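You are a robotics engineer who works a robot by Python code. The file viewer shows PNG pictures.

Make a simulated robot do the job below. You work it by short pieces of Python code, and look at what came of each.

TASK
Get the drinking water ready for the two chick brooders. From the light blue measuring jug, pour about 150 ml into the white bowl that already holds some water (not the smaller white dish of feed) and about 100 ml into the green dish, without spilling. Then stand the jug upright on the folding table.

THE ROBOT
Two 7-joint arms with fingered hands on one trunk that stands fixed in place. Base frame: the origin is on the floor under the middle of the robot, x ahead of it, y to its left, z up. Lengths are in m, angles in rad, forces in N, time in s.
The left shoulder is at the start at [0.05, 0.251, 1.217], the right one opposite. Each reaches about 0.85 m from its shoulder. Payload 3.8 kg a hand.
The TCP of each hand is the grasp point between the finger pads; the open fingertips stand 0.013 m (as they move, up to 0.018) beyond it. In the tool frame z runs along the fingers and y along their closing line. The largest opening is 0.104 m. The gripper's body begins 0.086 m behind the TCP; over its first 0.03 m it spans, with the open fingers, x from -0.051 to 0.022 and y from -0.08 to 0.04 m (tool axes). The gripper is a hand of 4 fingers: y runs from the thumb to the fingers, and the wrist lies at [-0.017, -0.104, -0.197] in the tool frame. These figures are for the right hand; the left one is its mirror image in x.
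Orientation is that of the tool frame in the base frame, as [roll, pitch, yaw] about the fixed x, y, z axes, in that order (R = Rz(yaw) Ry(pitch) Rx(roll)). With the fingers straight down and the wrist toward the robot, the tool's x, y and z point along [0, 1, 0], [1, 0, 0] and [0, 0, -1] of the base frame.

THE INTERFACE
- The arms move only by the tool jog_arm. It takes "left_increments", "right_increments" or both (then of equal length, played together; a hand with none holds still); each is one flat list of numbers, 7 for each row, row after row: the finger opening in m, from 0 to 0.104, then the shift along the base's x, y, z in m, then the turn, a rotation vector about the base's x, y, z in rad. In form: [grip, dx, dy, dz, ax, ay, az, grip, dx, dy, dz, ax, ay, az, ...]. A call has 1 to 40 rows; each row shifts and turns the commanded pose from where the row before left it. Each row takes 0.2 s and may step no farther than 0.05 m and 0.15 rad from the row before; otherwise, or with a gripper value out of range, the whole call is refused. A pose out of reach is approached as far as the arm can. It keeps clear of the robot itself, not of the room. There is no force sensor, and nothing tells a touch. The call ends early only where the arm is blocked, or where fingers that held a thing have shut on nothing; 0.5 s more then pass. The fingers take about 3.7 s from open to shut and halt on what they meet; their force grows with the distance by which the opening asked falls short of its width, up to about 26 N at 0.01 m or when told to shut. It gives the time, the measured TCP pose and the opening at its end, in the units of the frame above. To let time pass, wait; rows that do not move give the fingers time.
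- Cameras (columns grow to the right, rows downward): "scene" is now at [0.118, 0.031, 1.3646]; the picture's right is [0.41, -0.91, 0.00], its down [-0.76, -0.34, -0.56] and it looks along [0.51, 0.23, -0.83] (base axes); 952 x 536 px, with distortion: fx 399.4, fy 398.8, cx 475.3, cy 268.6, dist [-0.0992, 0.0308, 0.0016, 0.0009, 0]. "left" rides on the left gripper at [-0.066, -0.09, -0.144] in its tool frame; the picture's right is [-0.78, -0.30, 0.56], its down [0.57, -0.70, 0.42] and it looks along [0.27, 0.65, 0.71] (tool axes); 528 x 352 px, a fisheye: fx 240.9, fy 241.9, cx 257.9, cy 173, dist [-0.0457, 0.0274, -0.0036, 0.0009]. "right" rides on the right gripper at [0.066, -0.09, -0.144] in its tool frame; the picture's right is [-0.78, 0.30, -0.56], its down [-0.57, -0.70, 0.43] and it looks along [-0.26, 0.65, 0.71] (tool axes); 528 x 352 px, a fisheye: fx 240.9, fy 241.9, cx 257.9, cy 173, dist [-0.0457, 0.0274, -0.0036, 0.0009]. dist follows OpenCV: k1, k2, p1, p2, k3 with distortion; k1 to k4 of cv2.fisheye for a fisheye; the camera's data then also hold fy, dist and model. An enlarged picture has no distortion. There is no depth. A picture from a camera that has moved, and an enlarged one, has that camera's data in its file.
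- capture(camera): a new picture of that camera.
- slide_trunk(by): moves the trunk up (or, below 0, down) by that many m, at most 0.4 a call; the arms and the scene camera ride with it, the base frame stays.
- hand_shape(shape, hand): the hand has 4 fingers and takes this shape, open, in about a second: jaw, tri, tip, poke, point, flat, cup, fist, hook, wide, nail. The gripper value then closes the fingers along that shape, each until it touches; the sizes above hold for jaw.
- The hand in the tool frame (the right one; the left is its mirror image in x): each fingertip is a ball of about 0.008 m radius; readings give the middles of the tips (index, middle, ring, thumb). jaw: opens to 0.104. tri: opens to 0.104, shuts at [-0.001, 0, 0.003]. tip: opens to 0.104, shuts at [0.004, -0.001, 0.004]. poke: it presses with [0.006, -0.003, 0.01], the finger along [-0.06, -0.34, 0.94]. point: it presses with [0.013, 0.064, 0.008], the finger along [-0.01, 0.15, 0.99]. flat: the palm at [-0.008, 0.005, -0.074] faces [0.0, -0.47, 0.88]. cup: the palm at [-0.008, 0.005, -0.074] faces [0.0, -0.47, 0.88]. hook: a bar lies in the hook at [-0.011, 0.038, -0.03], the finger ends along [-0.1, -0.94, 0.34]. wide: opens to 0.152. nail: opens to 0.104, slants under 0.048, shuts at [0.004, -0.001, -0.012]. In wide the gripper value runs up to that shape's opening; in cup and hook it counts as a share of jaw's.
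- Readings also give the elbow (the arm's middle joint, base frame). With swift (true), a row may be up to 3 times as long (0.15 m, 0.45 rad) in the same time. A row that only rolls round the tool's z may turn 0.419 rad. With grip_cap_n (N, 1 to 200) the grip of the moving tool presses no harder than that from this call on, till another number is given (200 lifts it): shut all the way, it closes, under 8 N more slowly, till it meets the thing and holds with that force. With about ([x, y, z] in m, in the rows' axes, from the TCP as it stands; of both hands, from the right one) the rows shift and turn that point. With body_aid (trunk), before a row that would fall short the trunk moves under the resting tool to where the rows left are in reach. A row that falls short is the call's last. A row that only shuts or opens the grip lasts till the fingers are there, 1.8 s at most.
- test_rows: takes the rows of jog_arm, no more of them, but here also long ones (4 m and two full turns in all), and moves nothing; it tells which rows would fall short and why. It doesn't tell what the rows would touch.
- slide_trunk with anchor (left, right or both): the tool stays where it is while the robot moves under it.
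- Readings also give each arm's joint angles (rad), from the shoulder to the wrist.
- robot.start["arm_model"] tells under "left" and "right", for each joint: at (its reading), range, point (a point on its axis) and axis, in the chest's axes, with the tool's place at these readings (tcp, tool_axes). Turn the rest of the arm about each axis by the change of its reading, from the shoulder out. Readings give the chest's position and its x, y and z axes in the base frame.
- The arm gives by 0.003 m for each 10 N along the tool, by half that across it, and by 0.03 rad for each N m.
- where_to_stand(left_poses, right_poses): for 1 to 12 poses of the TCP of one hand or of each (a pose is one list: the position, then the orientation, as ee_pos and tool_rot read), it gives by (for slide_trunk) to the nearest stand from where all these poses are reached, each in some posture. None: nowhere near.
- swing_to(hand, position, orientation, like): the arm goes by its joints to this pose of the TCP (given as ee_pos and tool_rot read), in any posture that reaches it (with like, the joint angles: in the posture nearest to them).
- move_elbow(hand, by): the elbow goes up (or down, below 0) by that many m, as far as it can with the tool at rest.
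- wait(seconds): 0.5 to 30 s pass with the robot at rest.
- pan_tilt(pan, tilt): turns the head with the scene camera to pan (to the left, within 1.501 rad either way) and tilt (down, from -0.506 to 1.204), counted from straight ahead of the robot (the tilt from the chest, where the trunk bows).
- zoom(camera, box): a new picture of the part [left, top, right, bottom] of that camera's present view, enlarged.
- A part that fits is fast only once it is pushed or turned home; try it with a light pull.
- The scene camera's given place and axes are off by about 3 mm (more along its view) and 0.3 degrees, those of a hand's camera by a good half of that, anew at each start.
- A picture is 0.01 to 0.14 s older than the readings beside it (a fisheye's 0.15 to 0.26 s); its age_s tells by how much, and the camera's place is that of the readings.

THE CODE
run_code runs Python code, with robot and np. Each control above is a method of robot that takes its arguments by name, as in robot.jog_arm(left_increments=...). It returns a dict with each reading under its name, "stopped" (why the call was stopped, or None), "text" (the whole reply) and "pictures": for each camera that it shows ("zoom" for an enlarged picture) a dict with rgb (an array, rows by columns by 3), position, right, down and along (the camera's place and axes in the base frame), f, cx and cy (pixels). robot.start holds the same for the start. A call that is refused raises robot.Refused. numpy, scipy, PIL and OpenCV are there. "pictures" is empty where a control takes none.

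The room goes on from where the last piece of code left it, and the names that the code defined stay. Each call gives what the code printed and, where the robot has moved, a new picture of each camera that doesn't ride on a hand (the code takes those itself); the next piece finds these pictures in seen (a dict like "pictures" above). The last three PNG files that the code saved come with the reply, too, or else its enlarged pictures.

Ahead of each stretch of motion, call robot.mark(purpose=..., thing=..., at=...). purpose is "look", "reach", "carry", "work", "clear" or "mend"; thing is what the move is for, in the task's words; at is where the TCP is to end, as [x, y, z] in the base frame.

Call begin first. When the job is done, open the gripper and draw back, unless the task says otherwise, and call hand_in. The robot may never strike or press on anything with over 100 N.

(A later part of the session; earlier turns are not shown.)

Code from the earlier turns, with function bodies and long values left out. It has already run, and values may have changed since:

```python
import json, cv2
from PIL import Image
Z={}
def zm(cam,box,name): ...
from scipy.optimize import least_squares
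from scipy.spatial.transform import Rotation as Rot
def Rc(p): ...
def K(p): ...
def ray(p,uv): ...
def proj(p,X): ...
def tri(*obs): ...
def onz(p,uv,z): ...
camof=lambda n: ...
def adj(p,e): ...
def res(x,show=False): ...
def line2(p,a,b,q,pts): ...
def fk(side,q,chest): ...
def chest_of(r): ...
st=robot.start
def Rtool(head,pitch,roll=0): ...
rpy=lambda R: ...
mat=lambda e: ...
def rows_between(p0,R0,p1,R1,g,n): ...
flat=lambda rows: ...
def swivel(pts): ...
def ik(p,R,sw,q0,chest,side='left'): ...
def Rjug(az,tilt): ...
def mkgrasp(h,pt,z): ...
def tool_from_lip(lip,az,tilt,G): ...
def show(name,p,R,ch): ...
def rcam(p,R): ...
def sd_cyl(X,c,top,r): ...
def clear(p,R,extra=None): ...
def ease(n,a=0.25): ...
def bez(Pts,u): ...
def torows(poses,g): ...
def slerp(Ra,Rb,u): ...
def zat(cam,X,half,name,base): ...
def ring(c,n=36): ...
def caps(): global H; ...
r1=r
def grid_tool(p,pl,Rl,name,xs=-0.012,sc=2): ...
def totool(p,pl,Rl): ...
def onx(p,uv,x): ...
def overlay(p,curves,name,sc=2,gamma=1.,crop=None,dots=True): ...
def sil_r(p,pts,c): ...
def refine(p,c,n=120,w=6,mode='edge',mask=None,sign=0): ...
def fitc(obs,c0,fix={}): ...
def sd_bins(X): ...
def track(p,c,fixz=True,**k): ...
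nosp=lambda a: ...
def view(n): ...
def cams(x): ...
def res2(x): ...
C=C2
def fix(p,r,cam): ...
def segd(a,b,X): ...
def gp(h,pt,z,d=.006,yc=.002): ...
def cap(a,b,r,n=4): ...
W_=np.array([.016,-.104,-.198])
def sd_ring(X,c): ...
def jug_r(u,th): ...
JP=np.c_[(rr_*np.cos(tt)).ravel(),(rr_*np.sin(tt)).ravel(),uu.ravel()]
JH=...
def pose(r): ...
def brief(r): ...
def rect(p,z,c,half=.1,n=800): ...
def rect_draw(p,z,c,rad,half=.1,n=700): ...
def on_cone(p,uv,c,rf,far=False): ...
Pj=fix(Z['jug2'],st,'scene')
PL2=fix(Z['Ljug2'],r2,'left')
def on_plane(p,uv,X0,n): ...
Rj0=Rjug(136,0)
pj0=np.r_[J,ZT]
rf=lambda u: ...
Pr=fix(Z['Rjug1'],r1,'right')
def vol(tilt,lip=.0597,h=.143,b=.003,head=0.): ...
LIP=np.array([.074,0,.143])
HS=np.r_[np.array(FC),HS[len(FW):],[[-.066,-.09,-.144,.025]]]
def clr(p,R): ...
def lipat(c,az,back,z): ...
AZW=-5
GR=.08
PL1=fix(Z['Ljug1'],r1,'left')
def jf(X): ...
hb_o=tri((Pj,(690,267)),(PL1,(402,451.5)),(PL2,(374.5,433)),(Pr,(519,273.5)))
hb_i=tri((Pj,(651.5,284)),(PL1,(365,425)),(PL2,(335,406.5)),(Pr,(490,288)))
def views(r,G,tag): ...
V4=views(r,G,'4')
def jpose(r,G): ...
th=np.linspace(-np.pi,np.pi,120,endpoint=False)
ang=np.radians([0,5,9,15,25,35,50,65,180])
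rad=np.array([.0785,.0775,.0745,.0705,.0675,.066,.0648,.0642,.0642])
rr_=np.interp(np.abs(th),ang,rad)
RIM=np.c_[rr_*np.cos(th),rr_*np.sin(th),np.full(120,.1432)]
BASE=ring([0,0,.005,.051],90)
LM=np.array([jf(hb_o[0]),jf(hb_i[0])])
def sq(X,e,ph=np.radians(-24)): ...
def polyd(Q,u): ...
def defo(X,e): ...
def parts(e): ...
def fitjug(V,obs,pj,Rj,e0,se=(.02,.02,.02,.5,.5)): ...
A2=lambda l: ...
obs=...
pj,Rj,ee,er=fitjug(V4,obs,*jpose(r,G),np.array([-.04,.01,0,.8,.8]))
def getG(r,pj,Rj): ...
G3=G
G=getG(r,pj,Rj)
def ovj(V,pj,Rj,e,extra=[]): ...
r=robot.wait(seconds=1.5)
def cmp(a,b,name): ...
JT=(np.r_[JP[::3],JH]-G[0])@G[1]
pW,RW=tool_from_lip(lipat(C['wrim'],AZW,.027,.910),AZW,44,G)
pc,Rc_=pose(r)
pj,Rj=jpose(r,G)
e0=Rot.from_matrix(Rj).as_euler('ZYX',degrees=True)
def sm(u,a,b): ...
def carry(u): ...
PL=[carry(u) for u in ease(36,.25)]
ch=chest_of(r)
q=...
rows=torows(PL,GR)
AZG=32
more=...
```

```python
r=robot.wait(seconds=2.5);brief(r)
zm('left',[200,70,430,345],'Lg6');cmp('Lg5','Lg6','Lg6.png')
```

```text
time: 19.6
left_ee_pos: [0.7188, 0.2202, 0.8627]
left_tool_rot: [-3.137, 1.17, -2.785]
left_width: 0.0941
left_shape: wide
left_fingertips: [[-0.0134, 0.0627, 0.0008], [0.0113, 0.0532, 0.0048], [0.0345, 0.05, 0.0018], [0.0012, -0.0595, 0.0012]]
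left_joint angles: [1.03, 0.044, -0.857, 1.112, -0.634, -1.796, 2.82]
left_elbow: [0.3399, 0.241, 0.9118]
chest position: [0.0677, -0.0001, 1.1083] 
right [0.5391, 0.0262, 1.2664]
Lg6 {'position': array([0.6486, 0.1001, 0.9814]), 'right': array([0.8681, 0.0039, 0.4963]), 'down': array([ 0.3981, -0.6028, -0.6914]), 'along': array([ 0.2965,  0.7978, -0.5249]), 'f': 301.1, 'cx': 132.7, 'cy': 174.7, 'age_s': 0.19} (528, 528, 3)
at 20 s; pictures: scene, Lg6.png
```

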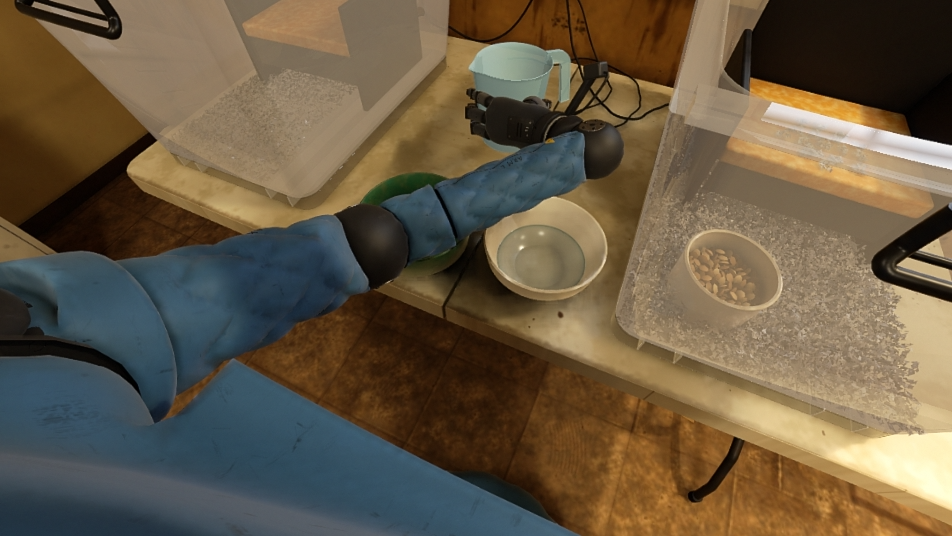

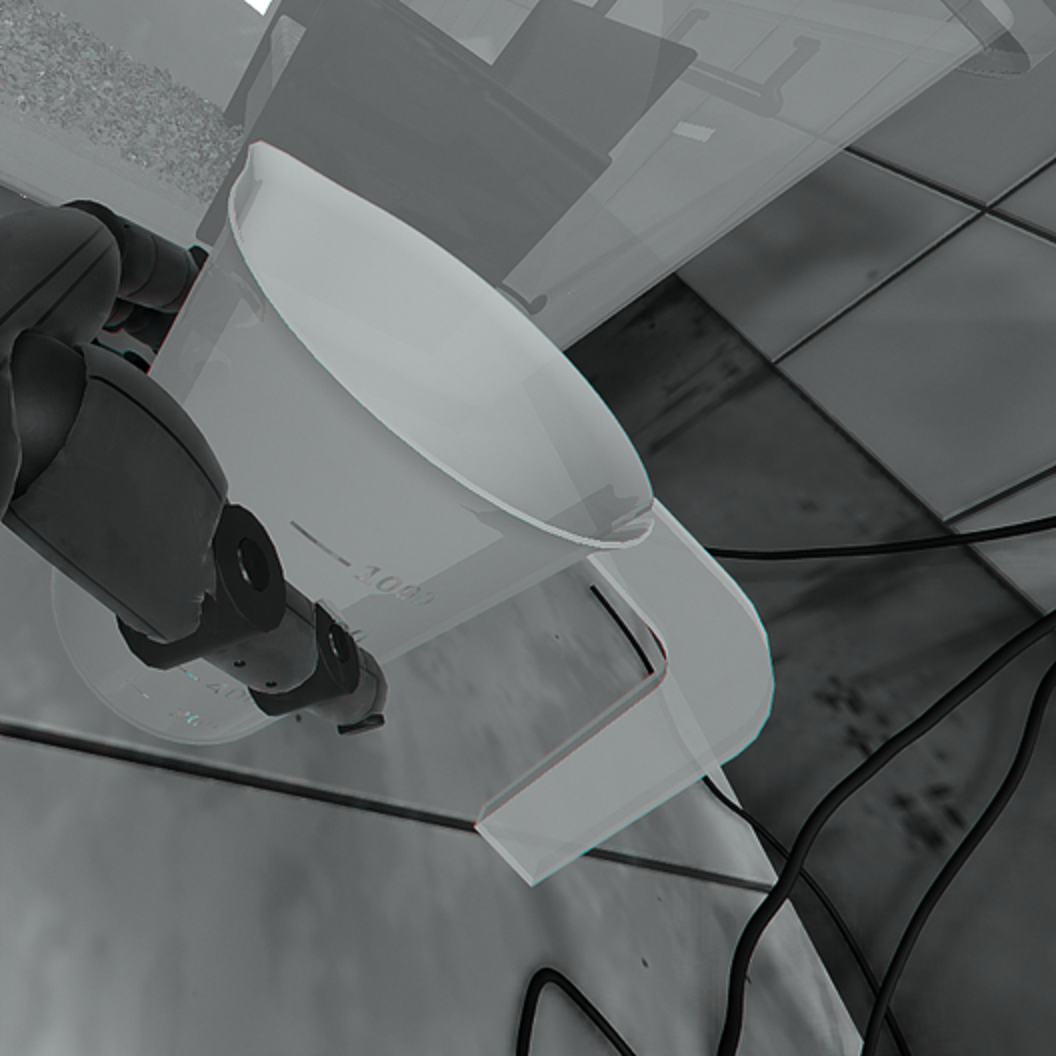

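```python
Sx=robot.capture(camera='scene')['pictures']['scene'];zat('scene',ring(C['wrim']),6,'w1',Sx);rw1=r
pW,RW=tool_from_lip(lipat(C['wrim'],AZW,.027,.916),AZW,42,G)
def carry(u):
    p=bez([pc,[.69,.235,.97],[.62,.20,.97],[.44,.09,.967],pW],u)
    k=1-(1-min(1,u/.95))**1.25
    e=[e0[0]+(AZW-e0[0])*k,e0[1]*(1-sm(u,0,.3))+42*np.clip((u-.55)/.45,0,1)**1.6,e0[2]*(1-sm(u,0,.3))]
    return p,Rot.from_euler('ZYX',e,degrees=True).as_matrix()@G[1]
PL=[carry(u) for u in ease(34,.25)]
robot.mark(purpose='carry',thing='light blue measuring jug to the white bowl',at=[float(v) for v in pW])
r=robot.jog_arm(left_increments=flat(torows(PL,GR)));brief(r)
zm('left',[200,70,430,345],'Lg7');cmp('Lg6','Lg7','Lg7.png');caps()
```

```text
w1 [477, 192, 613, 303] 1901.3
34 rows; max step 0.0183 0.1094
time: 27.7
left_ee_pos: [0.378, 0.0979, 0.9161]
left_tool_rot: [-1.564, 0.911, 2.491]
left_width: 0.0941
left_shape: wide
left_fingertips: [[-0.0134, 0.0627, 0.0008], [0.0113, 0.0532, 0.0048], [0.034, 0.0497, 0.0006], [0.0012, -0.0595, 0.0012]]
left_joint angles: [1.021, 1.101, -1.176, 2.058, 2.306, -0.808, 0.812]
left_elbow: [0.2166, 0.527, 1.0045]
left joints allow a turn about the tool's z of: [2.793, -2.443]
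chest position: [0.066, 0.0011, 1.1089] 
right [0.5391, 0.0272, 1.2658]
Lg7 {'position': array([0.4402, 0.2314, 1.023 ]), 'right': array([-0.1456, -0.5857,  0.7973]), 'down': array([-0.9766,  0.2139, -0.0211]), 'along': array([-0.1582, -0.7817, -0.6032]), 'f': 301.1, 'cx': 132.7, 'cy': 174.7, 'age_s': 0.205} (528, 528, 3)
at 28 s; pictures: scene, Lg7.png, left.png, right.png
```

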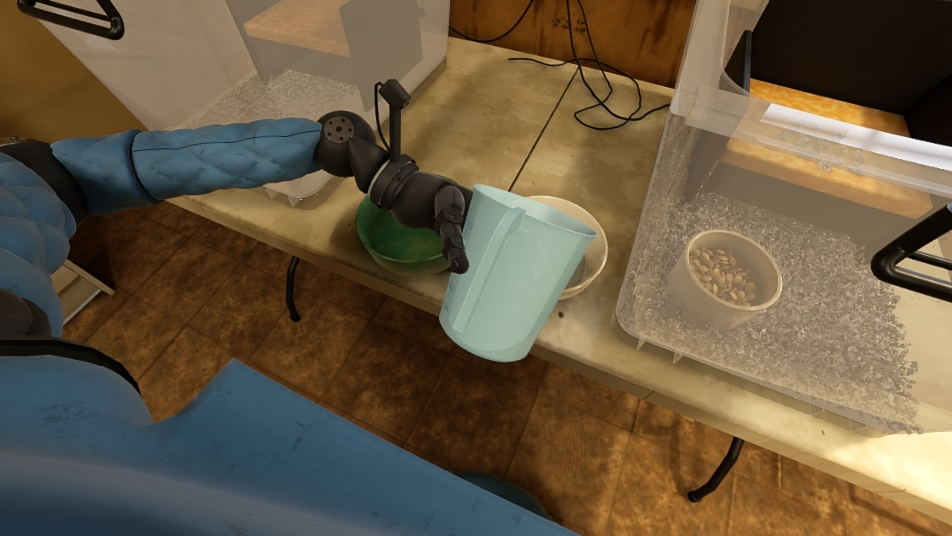

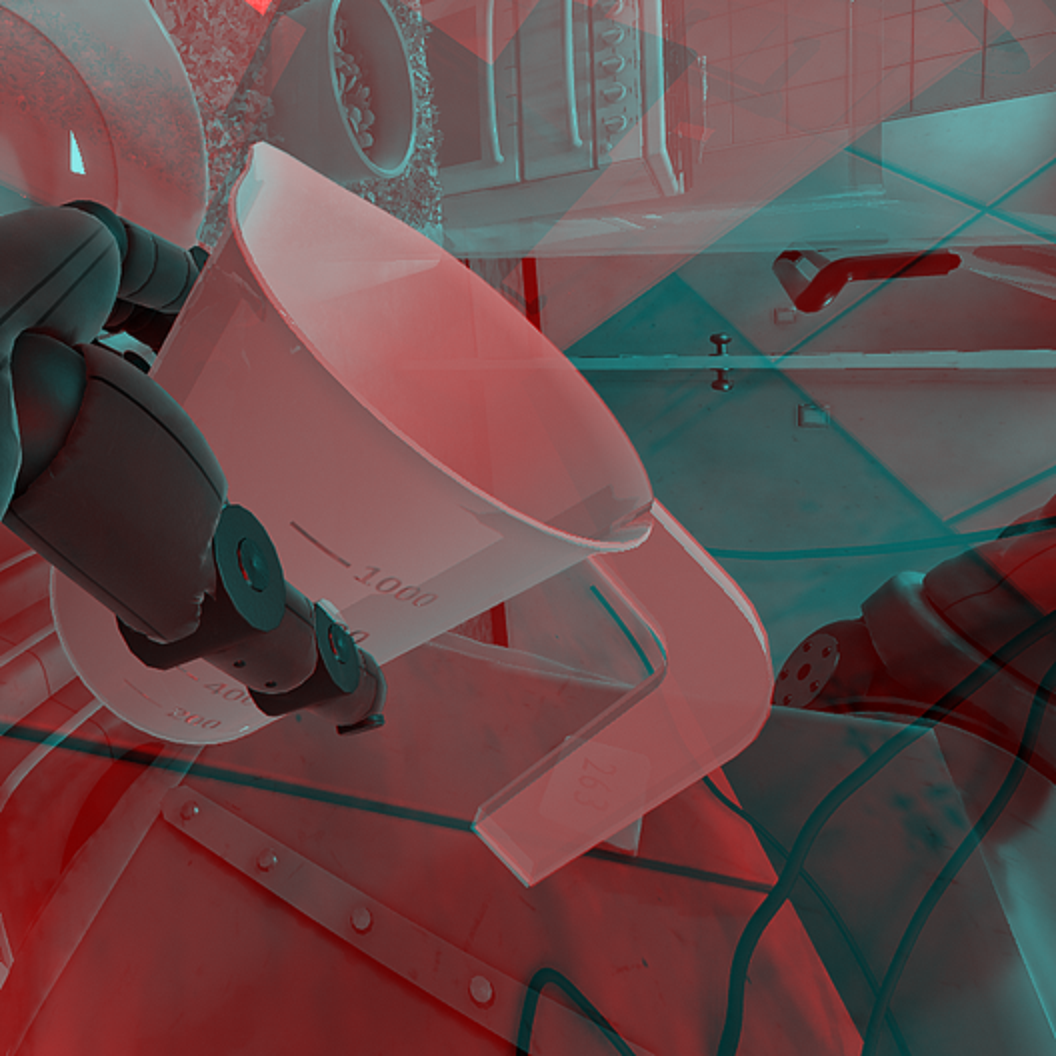

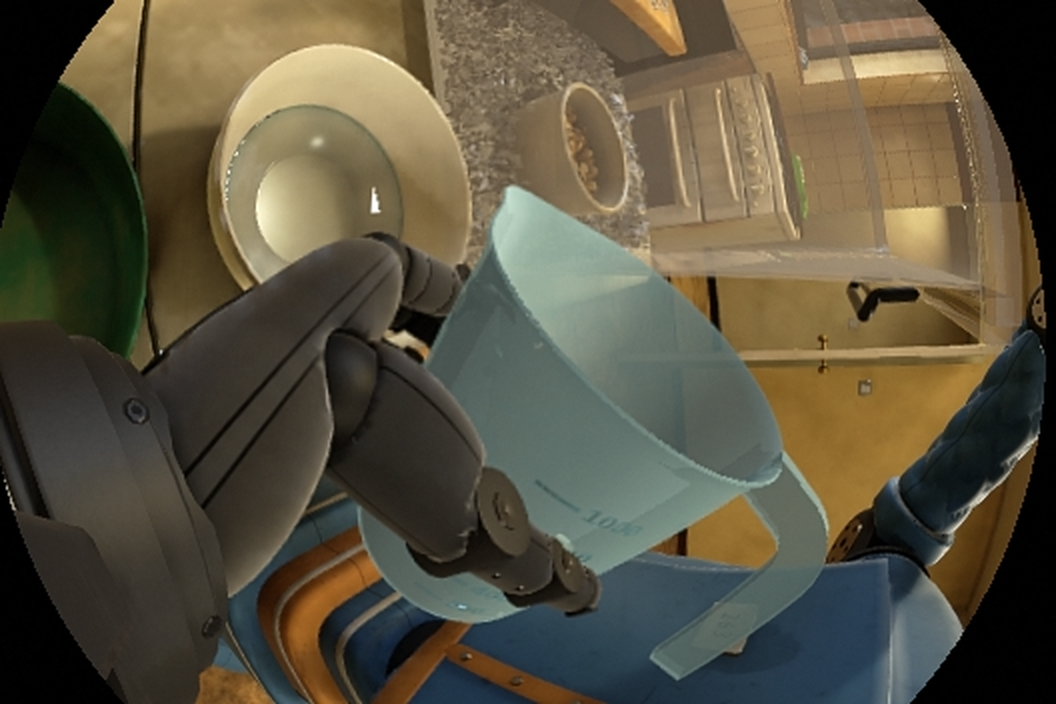

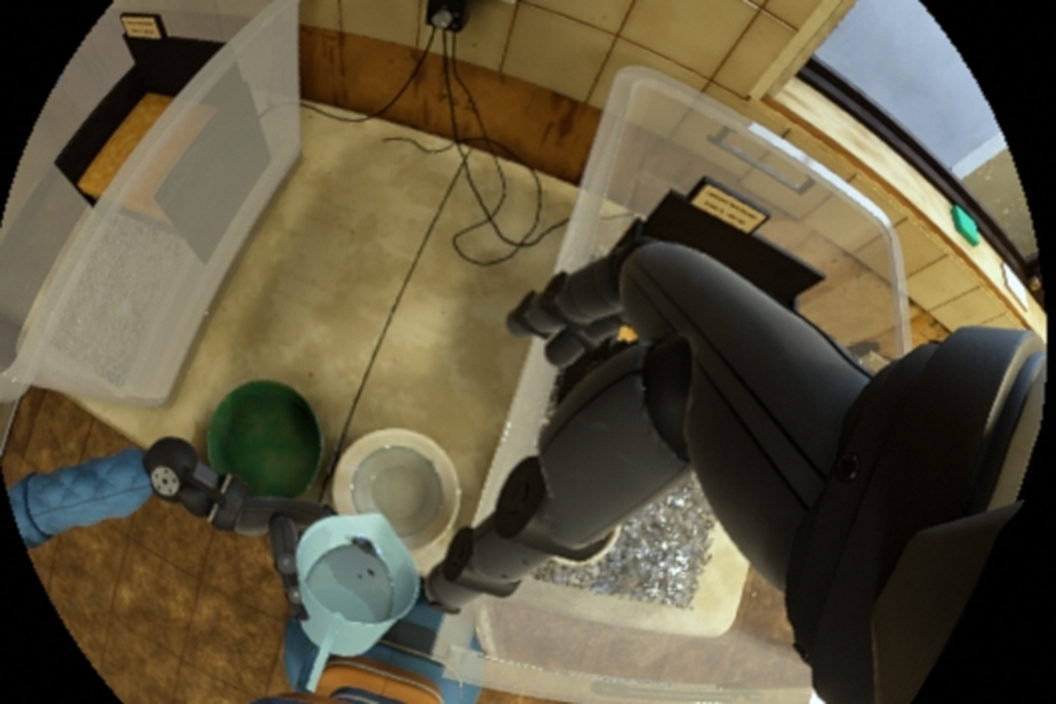

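```python
def look(r,c,tag):
    pj,Rj=jpose(r,G);V={}
    b=robot.capture(camera='left')['pictures']['left'];V['Lraw']=fix(b,r,'left')
    V['L']=fix(zat('left',np.r_[ring(c),[pj+Rj@LIP]],4,'L'+tag,b),r,'left')
    b=robot.capture(camera='right')['pictures']['right']
    V['R']=fix(zat('right',ring(c),4,'R'+tag,b),r,'right')
    V['J']=fix(zat('right',RIM@Rj.T+pj,6,'RJ'+tag,b),r,'right')
    return V
Va=look(r,C['wrim'],'a');ra=r
pj,Rj=jpose(r,G);print(pj+Rj@LIP,Rot.from_matrix(Rj).as_euler('ZYX',degrees=True))
cur=[ring(C['wrim'],90),ring(C['wwat'],90),defo(RIM,ee[:3])@Rj.T+pj]
for k in'LRJ':overlay(Va[k],cur,k+'.png')
```

```text
La [103, 18, 263, 174] 544.9
Ra [162, 209, 235, 282] 1417.4
RJa [140, 248, 217, 319] 1145.4
[0.4721 0.0813 0.9191] [-5.4444 42.0453 -0.3121]
at 28 s; pictures: L.png, R.png, J.png
```

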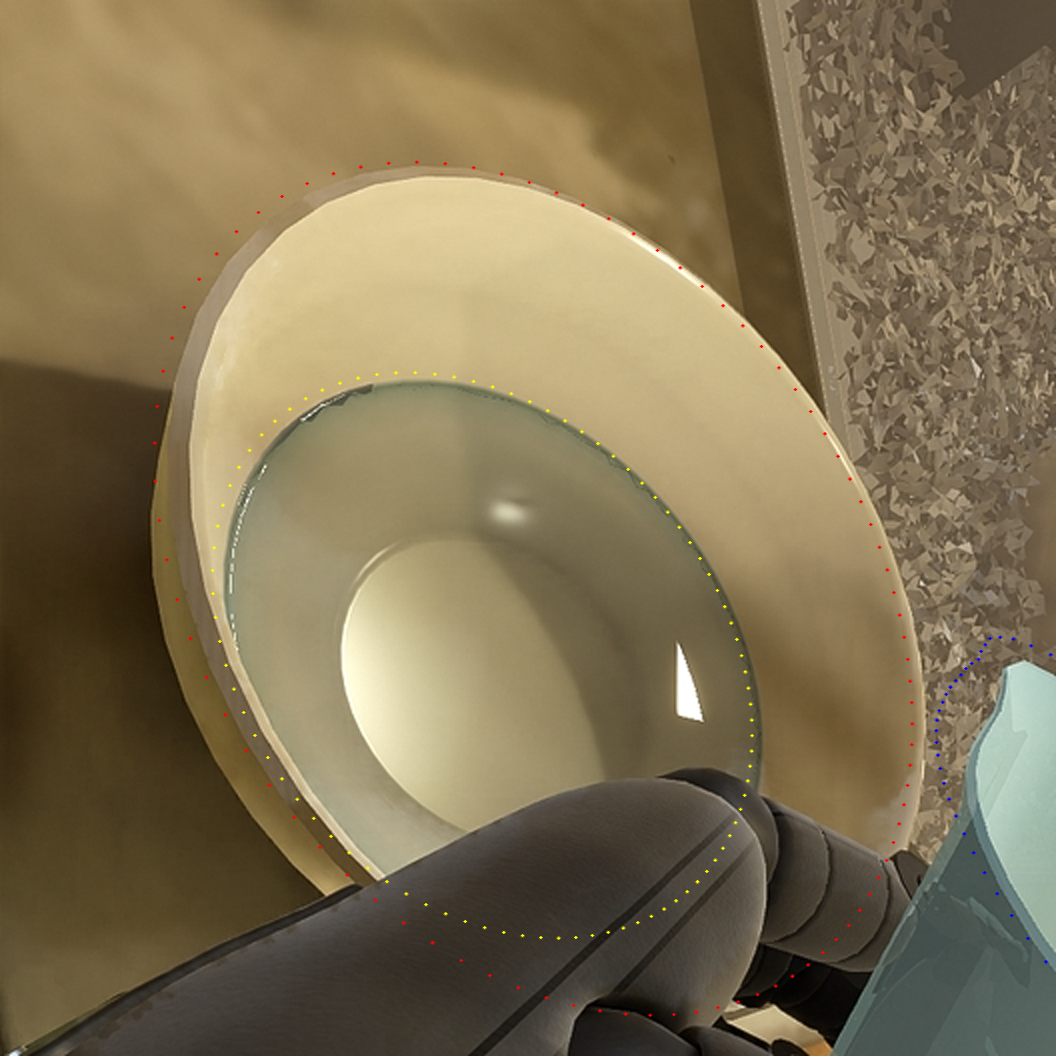

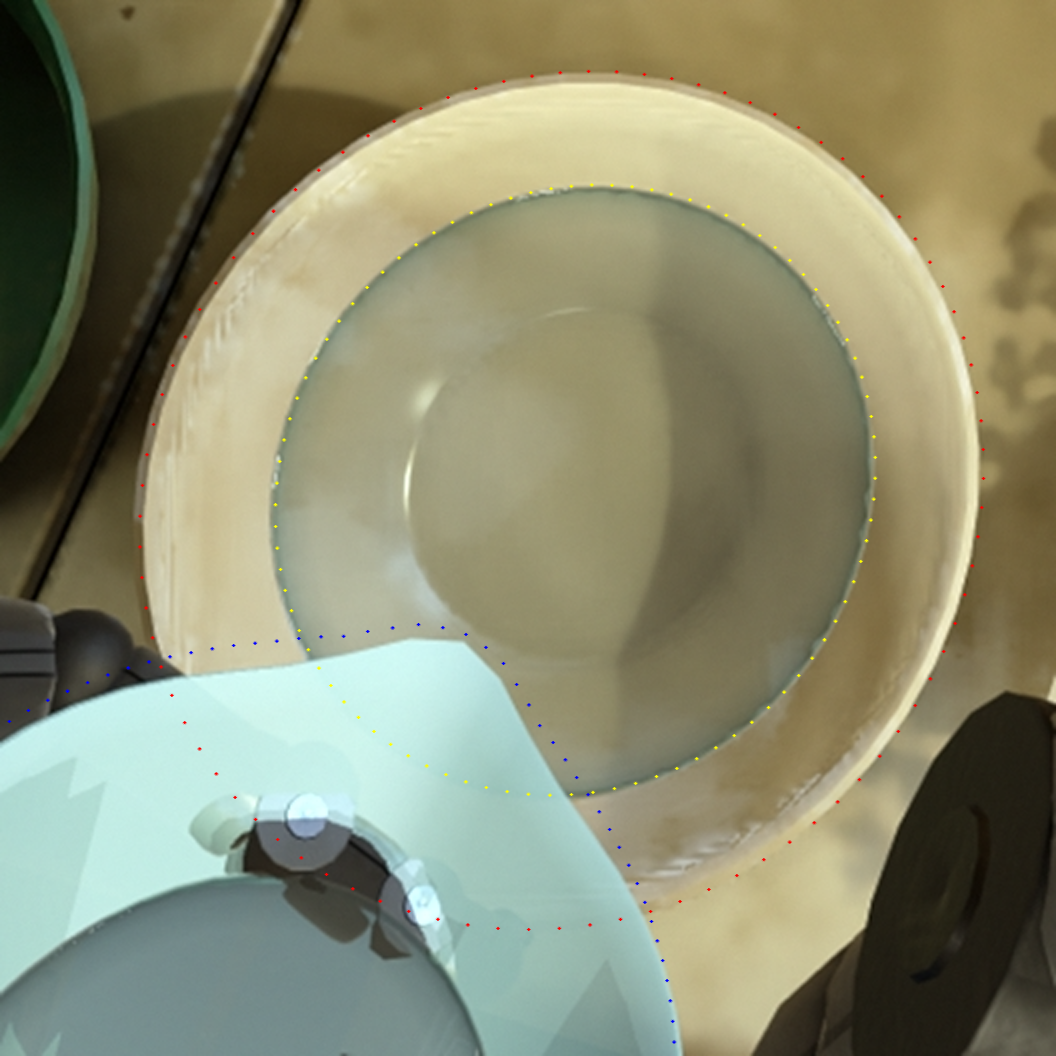

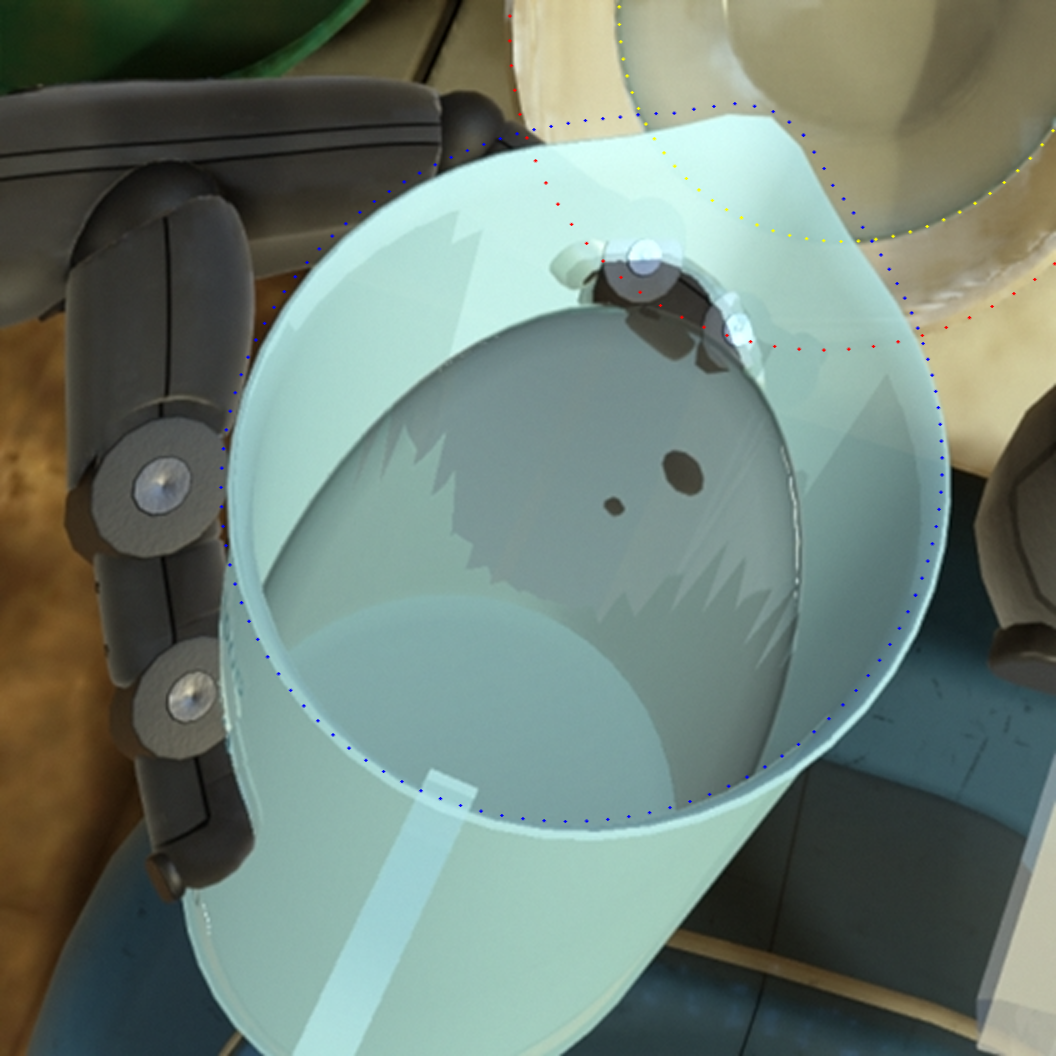

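```python
def trackf(p,c,fixd,ws=(10,4,2),**k):
    c=np.array(c,float)
    for w in ws:
        u=refine(p,c,w=w,n=180,**k);c,e=fitc([(p,u)],c,fixd)
    return c,e,u
def wlevel(V,guess,show=True):
    # right camera: radius
    cr,er,ur=trackf(V['R'],[*C['wwat'][:2],*guess],{2:guess[0]},mode='red',sign=1,mask=lambda a:a<105 or a>215)
    rimR,e1,_=trackf(V['R'],C['wrim'],{2:C['wrim'][2]},sign=-1,mask=lambda a:a<90 or a>290,ws=(4,2))
    rim,e2,u2=trackf(V['L'],C['wrim']+[0,-.002,0,0],{3:.083},mode='rb',sign=1,mask=lambda a:a<75 or a>270,ws=(6,3,2))
    dz=rim[2]-C['wrim'][2]
    cw,e3,u3=trackf(V['L'],[*rim[:2],guess[0]+dz,cr[3]],{0:rim[0],1:rim[1]},mode='red',sign=1,mask=lambda a:a<85 or a>275)
    if show:overlay(V['L'],[ring(rim,90),ring(cw,90)],'L.png');overlay(V['R'],[ring(rimR,90),ring(cr,90)],'R.png')
    print('R',cr,round(er,2),'rimR',rimR,'rimL',rim,round(e2,2),'L',cw,round(e3,2),'depth below rim',round(rim[2]-cw[2],5))
    return cw[2]-dz,cw[3],cr[3]
def refine(p,c,n=120,w=6,mode='edge',mask=None,sign=0):
    X=ring(c,n);u=proj(p,X);c2=np.array(c,float);c2[3]+=1e-3
    t=np.roll(u,-1,0)-np.roll(u,1,0);nn=np.c_[t[:,1],-t[:,0]];nn/=np.linalg.norm(nn,axis=1)[:,None]
    nn*=np.sign(((proj(p,ring(c2,n))-u)*nn).sum(1))[:,None]
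    im=cv2.GaussianBlur(p['rgb'].astype(np.float32),(0,0),.8);L=np.log(im+5)
    g={'red':L[...,0],'rg':L[...,0]-L[...,1],'rb':L[...,0]-L[...,2],'edge':np.log(im.mean(2)+5)}[mode].copy()
    s=np.arange(-w,w+.01,.25);out=[]
    for i in range(n):
        if mask is not None and not mask(360*i/n):continue
        q=u[i]+s[:,None]*nn[i]
        if q.min()<1 or q[:,0].max()>im.shape[1]-2 or q[:,1].max()>im.shape[0]-2:continue
        v=cv2.remap(g,q[:,0].astype(np.float32)[None],q[:,1].astype(np.float32)[None],cv2.INTER_CUBIC)[0]
        d=v[4:]-v[:-4];d=np.abs(d) if sign==0 else d*sign;k=d.argmax()
        if 0<k<len(d)-1:out.append(q[k+2])
    return np.array(out)
W0=wlevel(Va,(.778,.0633));print(W0)
def wscene(p,guess):
    rim,e2,u2=trackf(p,C['wrim'],{3:.083},mode='rb',sign=1,mask=lambda a:a<95 or a>280,ws=(8,3,2));dz=rim[2]-C['wrim'][2]
    cw,e3,u3=trackf(p,[*rim[:2],guess[0]+dz,guess[1]],{0:rim[0],1:rim[1]},mode='red',sign=1,mask=lambda a:a<120 or a>255)
    print('scene',rim,round(e2,2),cw,round(e3,2),'depth',round(rim[2]-cw[2],5));overlay(p,[ring(rim,90),ring(cw,90)],'S.png',sc=1);return cw[2]-dz,cw[3]
WS0=wscene(fix(Z['w0'],st,'scene'),(.778,.0633));WS1=wscene(fix(Z['w1'],rw1,'scene'),(.778,.0633))
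```

```text
R [0.499  0.0799 0.778  0.0632] 0.11 rimR [0.4987 0.0798 0.8206 0.0835] rimL [0.4965 0.0797 0.826  0.083 ] 0.09 L [0.4965 0.0797 0.7822 0.0632] 0.11 depth below rim 0.04375
(np.float64(0.7768942268915701), np.float64(0.06318180080538123), np.float64(0.06319508955524661))
scene [0.4977 0.0789 0.8248 0.083 ] 0.08 [0.4977 0.0789 0.7815 0.0629] 0.08 depth 0.04329
scene [0.4955 0.079  0.8265 0.083 ] 0.14 [0.4955 0.079  0.7834 0.0629] 0.15 depth 0.0431
at 28 s; pictures: L.png, R.png, S.png
```

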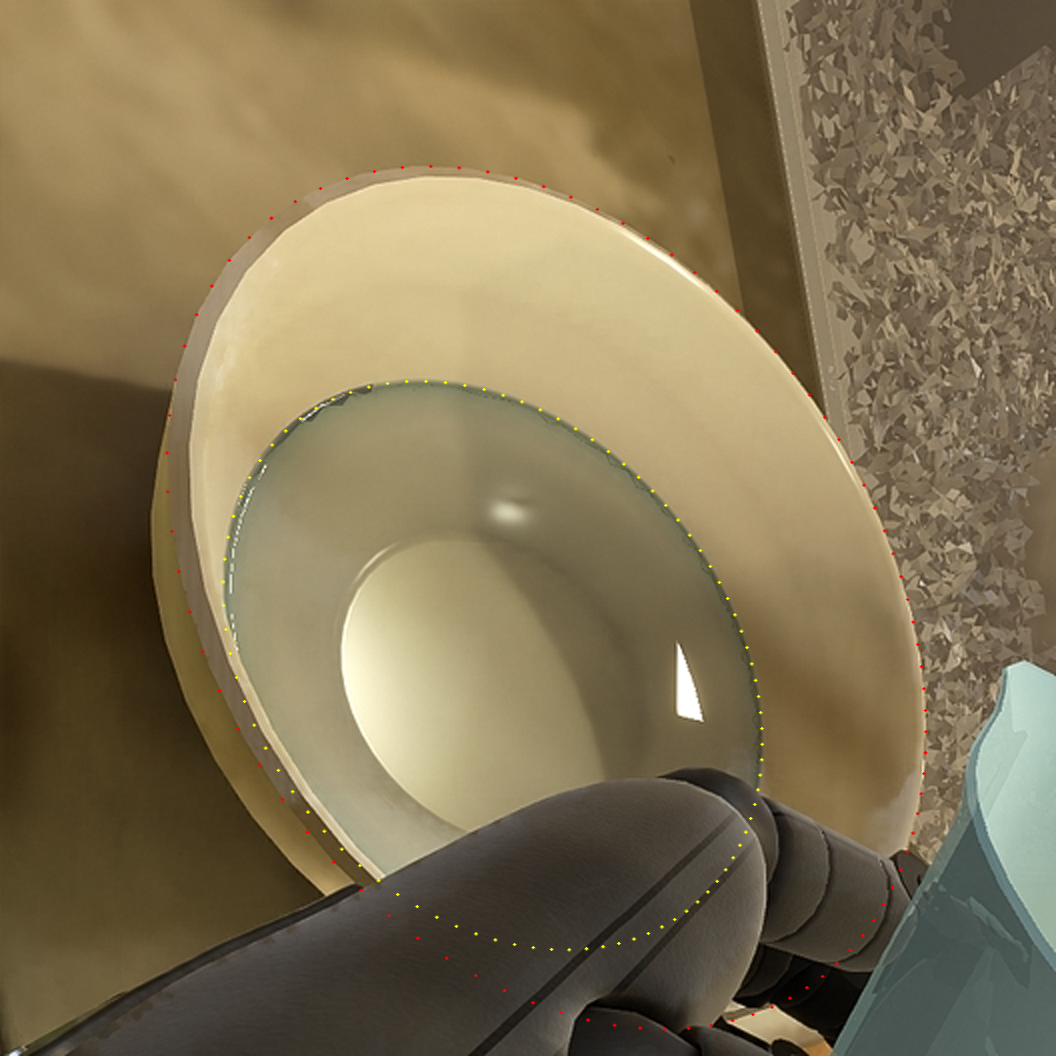

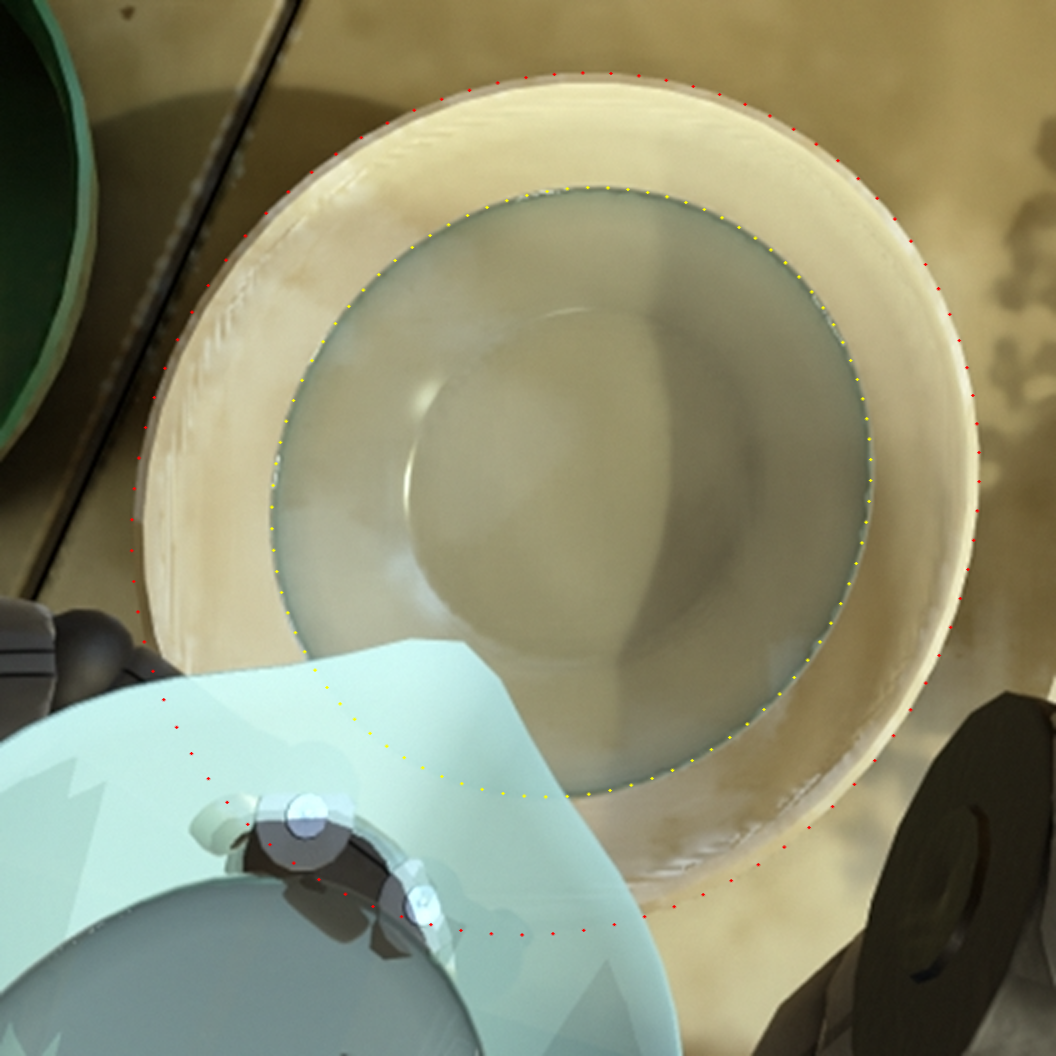

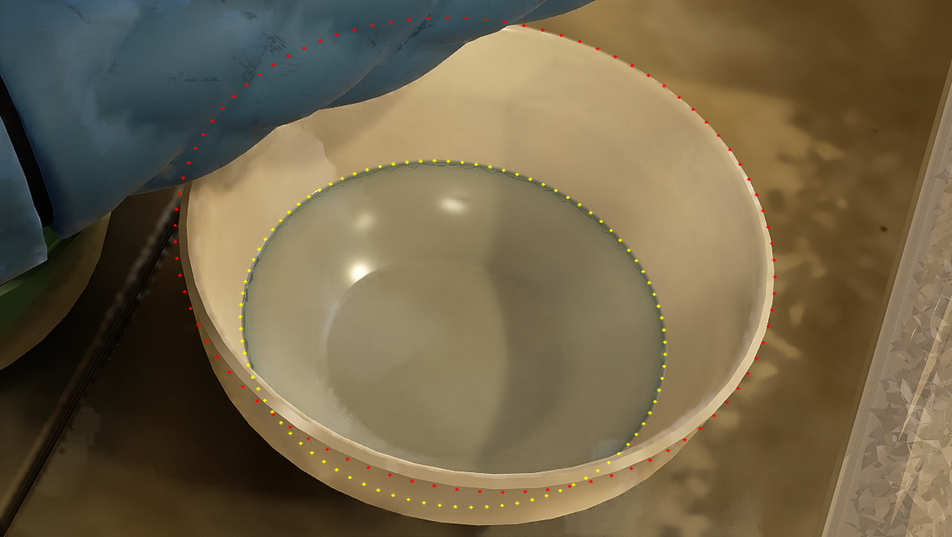

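```python
LIP=np.array([.072,0,.143])
def lowz(c,az,t,back,m=.017):
    for z in np.arange(c[2]+.02,1.,.001):
        if clr(*tool_from_lip(lipat(c,az,back,z),az,t,G))[2:].min()>m:return z
ts=np.arange(40,78,4);zw=[lowz(C['wrim'],AZW,t,.024) for t in ts];cfw=np.polyfit(ts,zw,2);print(np.round(zw,3),np.polyval(cfw,ts))
wpose=lambda t:tool_from_lip(lipat(C['wrim'],AZW,.024,np.polyval(cfw,t)),AZW,t,G)
cmd=(pW,RW);tilt=42
def tip(fn,t1,n,hold=0,a=.35):
    global cmd,tilt,r
    d0=cmd[0]-fn(tilt)[0]
    PL=[cmd]+[(fn(tilt+(t1-tilt)*u)[0]+d0*(1-u),fn(tilt+(t1-tilt)*u)[1]) for u in ease(n,a)[1:]]
    r=robot.jog_arm(left_increments=flat(torows(PL,GR)+[[GR,0,0,0,0,0,0]]*hold));cmd=PL[-1];tilt=t1
    pj,Rj=jpose(r,G);print(r['time'],r['stopped'],'lip',pj+Rj@LIP,Rot.from_matrix(Rj).as_euler('ZYX',degrees=True),r['left_width'],r['left_elbow'])
robot.mark(purpose='work',thing='pour about 150 ml into the white bowl',at=[float(v) for v in wpose(62)[0]])
tip(wpose,54,12,hold=2,a=.5)
Vb=look(r,C['wrim'],'b')
def wvol(W,W0=None):
    W0=W0 or globals()['W0'];return 1.015*np.pi*(W[0]-W0[0])*(W[1]**2+W[1]*W0[1]+W0[1]**2)/3*1e6
W=wlevel(Vb,(.778,.0635));print(wvol(W));overlay(Vb['J'],[],'J.png')
```

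```text
[0.916 0.912 0.908 0.902 0.896 0.889 0.884 0.88  0.877 0.873] [0.9172 0.9114 0.9058 0.9003 0.8951 0.89   0.8852 0.8805 0.8761 0.8718]
12 rows; max step 0.0008 0.0271
30.6 None lip [0.4757 0.079  0.8991] [-5.1423 54.1537 -0.0371] 0.0985 [0.2295, 0.5179, 0.9992]
Lb [112, 0, 266, 161] 510.9
Rb [162, 209, 235, 282] 1417.4
RJb [146, 246, 220, 308] 1263.6
R [0.4989 0.0799 0.778  0.0632] 0.1 rimR [0.4987 0.0798 0.8206 0.0835] rimL [0.498  0.0796 0.8247 0.083 ] 0.09 L [0.498  0.0796 0.7806 0.0633] 0.11 depth below rim 0.04414
-4.971510481028556
at 31 s; pictures: scene, L.png, R.png, J.png
```

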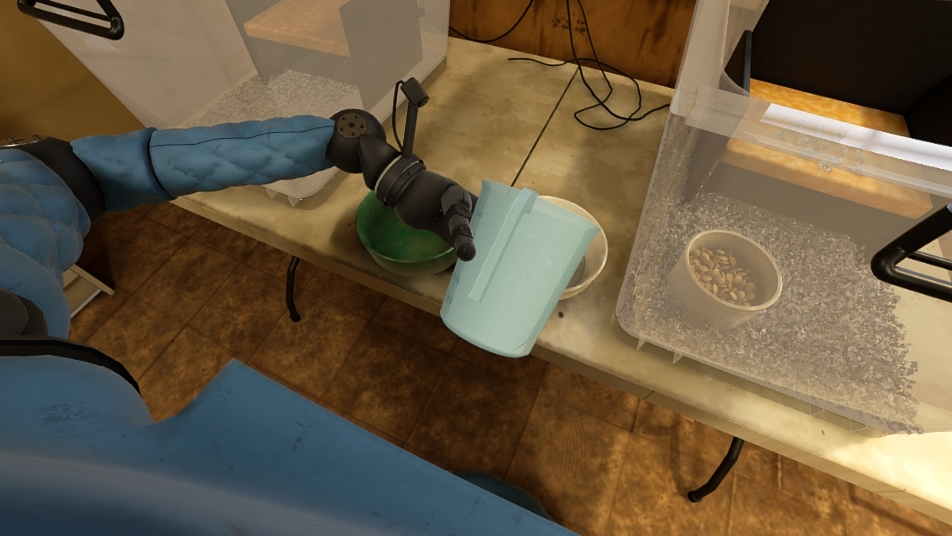

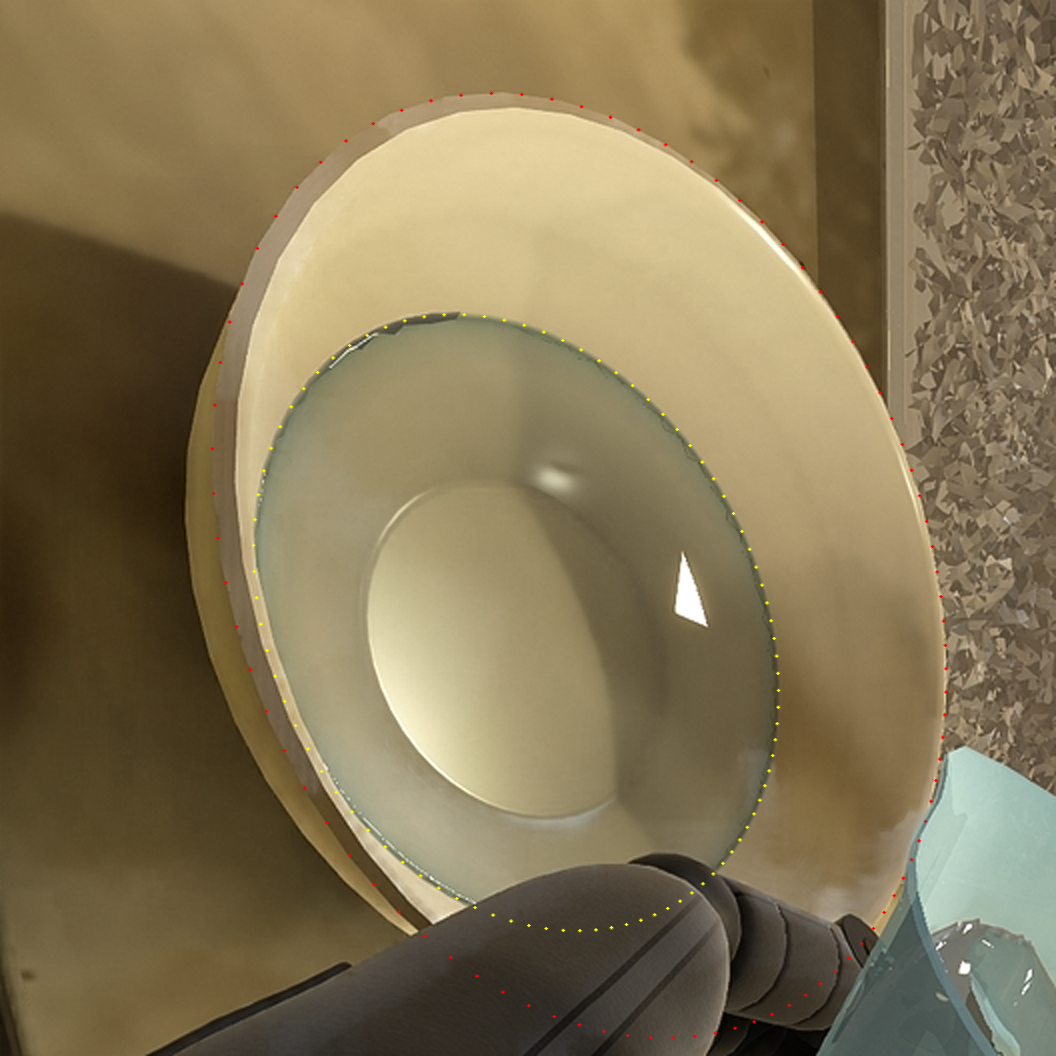

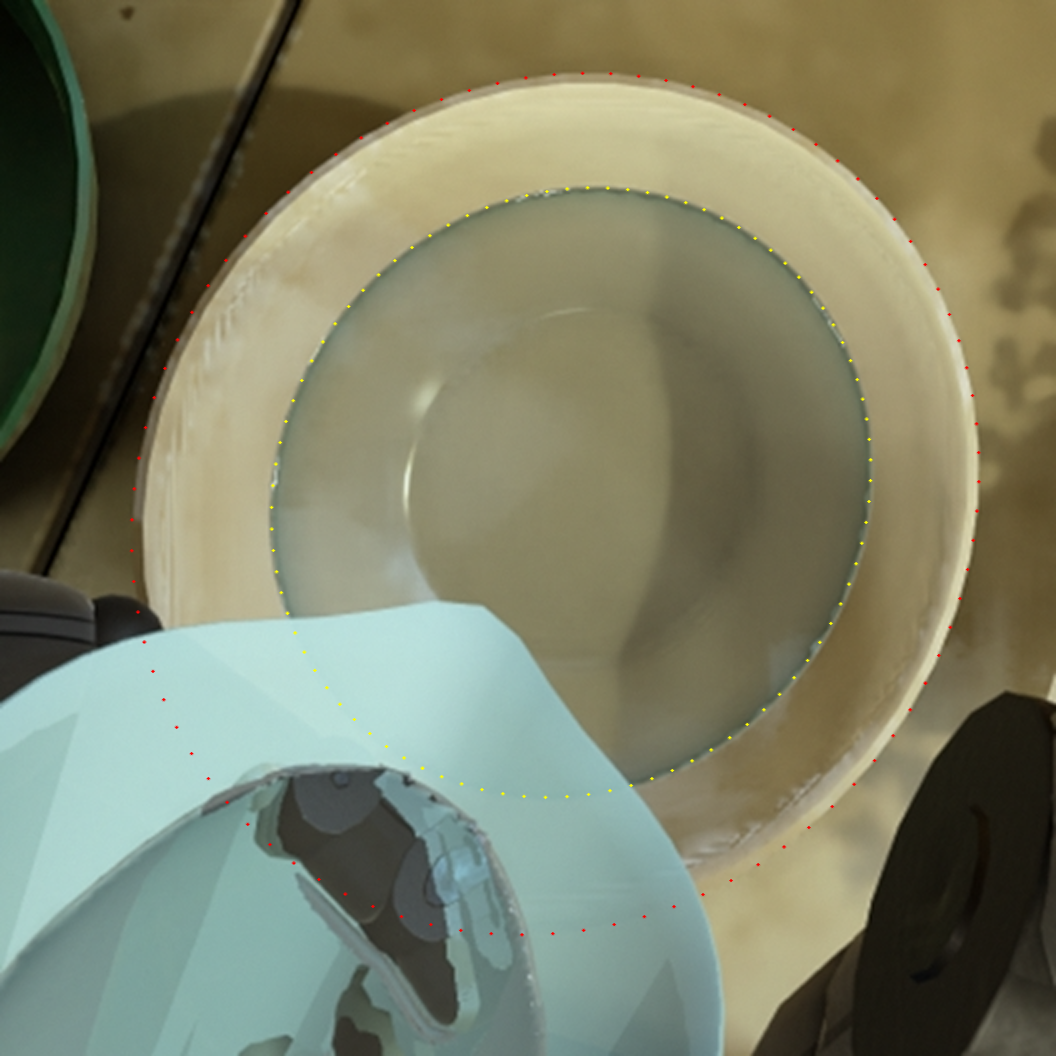

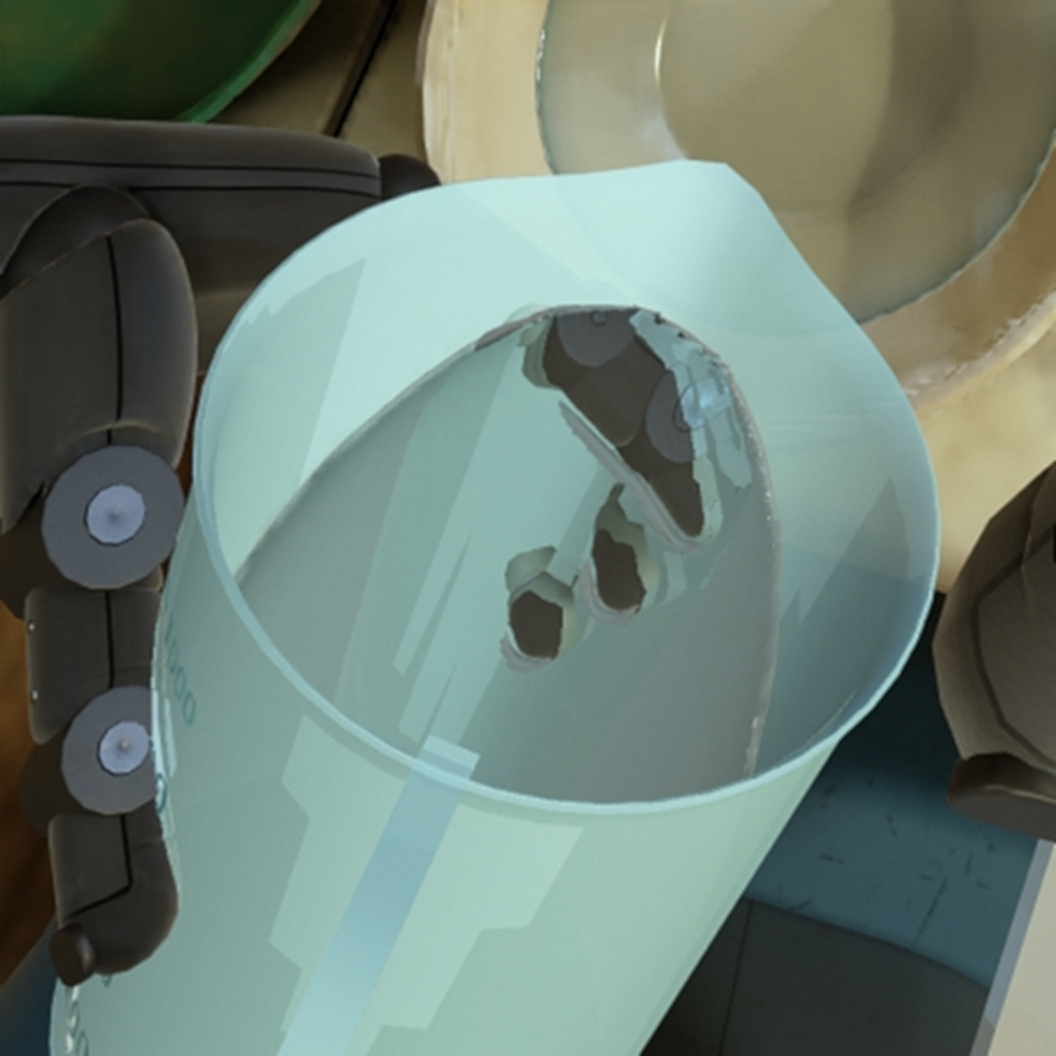

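```python
brief(r)
zm('left',[200,70,430,345],'Lg8');cmp('Lg7','Lg8','c.png')
Image.fromarray(np.hstack([Z['Lg7']['rgb'],Z['Lg8']['rgb']])).resize((1584,792),Image.BICUBIC).save('Lg8.png')
```

```text
time: 30.6
left_ee_pos: [0.3842, 0.0952, 0.9145]
left_tool_rot: [-1.419, 0.724, 2.599]
left_width: 0.0985
left_shape: wide
left_fingertips: [[-0.0123, 0.0574, 0.0015], [0.0109, 0.0539, 0.0039], [0.0338, 0.0521, 0.0009], [0.0042, -0.0601, 0.0]]
left_joint angles: [1.051, 1.061, -1.204, 1.991, 2.356, -0.897, 0.96]
left_elbow: [0.2295, 0.5179, 0.9992]
left joints allow a turn about the tool's z of: [2.793, -2.094]
chest position: [0.066, 0.0011, 1.1089] 
right [0.5391, 0.0272, 1.2659]
Lg8 {'position': array([0.4679, 0.2274, 1.0091]), 'right': array([ 0.0209, -0.6057,  0.7954]), 'down': array([-0.9588,  0.2132,  0.1875]), 'along': array([-0.2831, -0.7666, -0.5763]), 'f': 301.1, 'cx': 132.7, 'cy': 174.7, 'age_s': 0.197} (528, 528, 3)
at 31 s; pictures: c.png, Lg8.png
```

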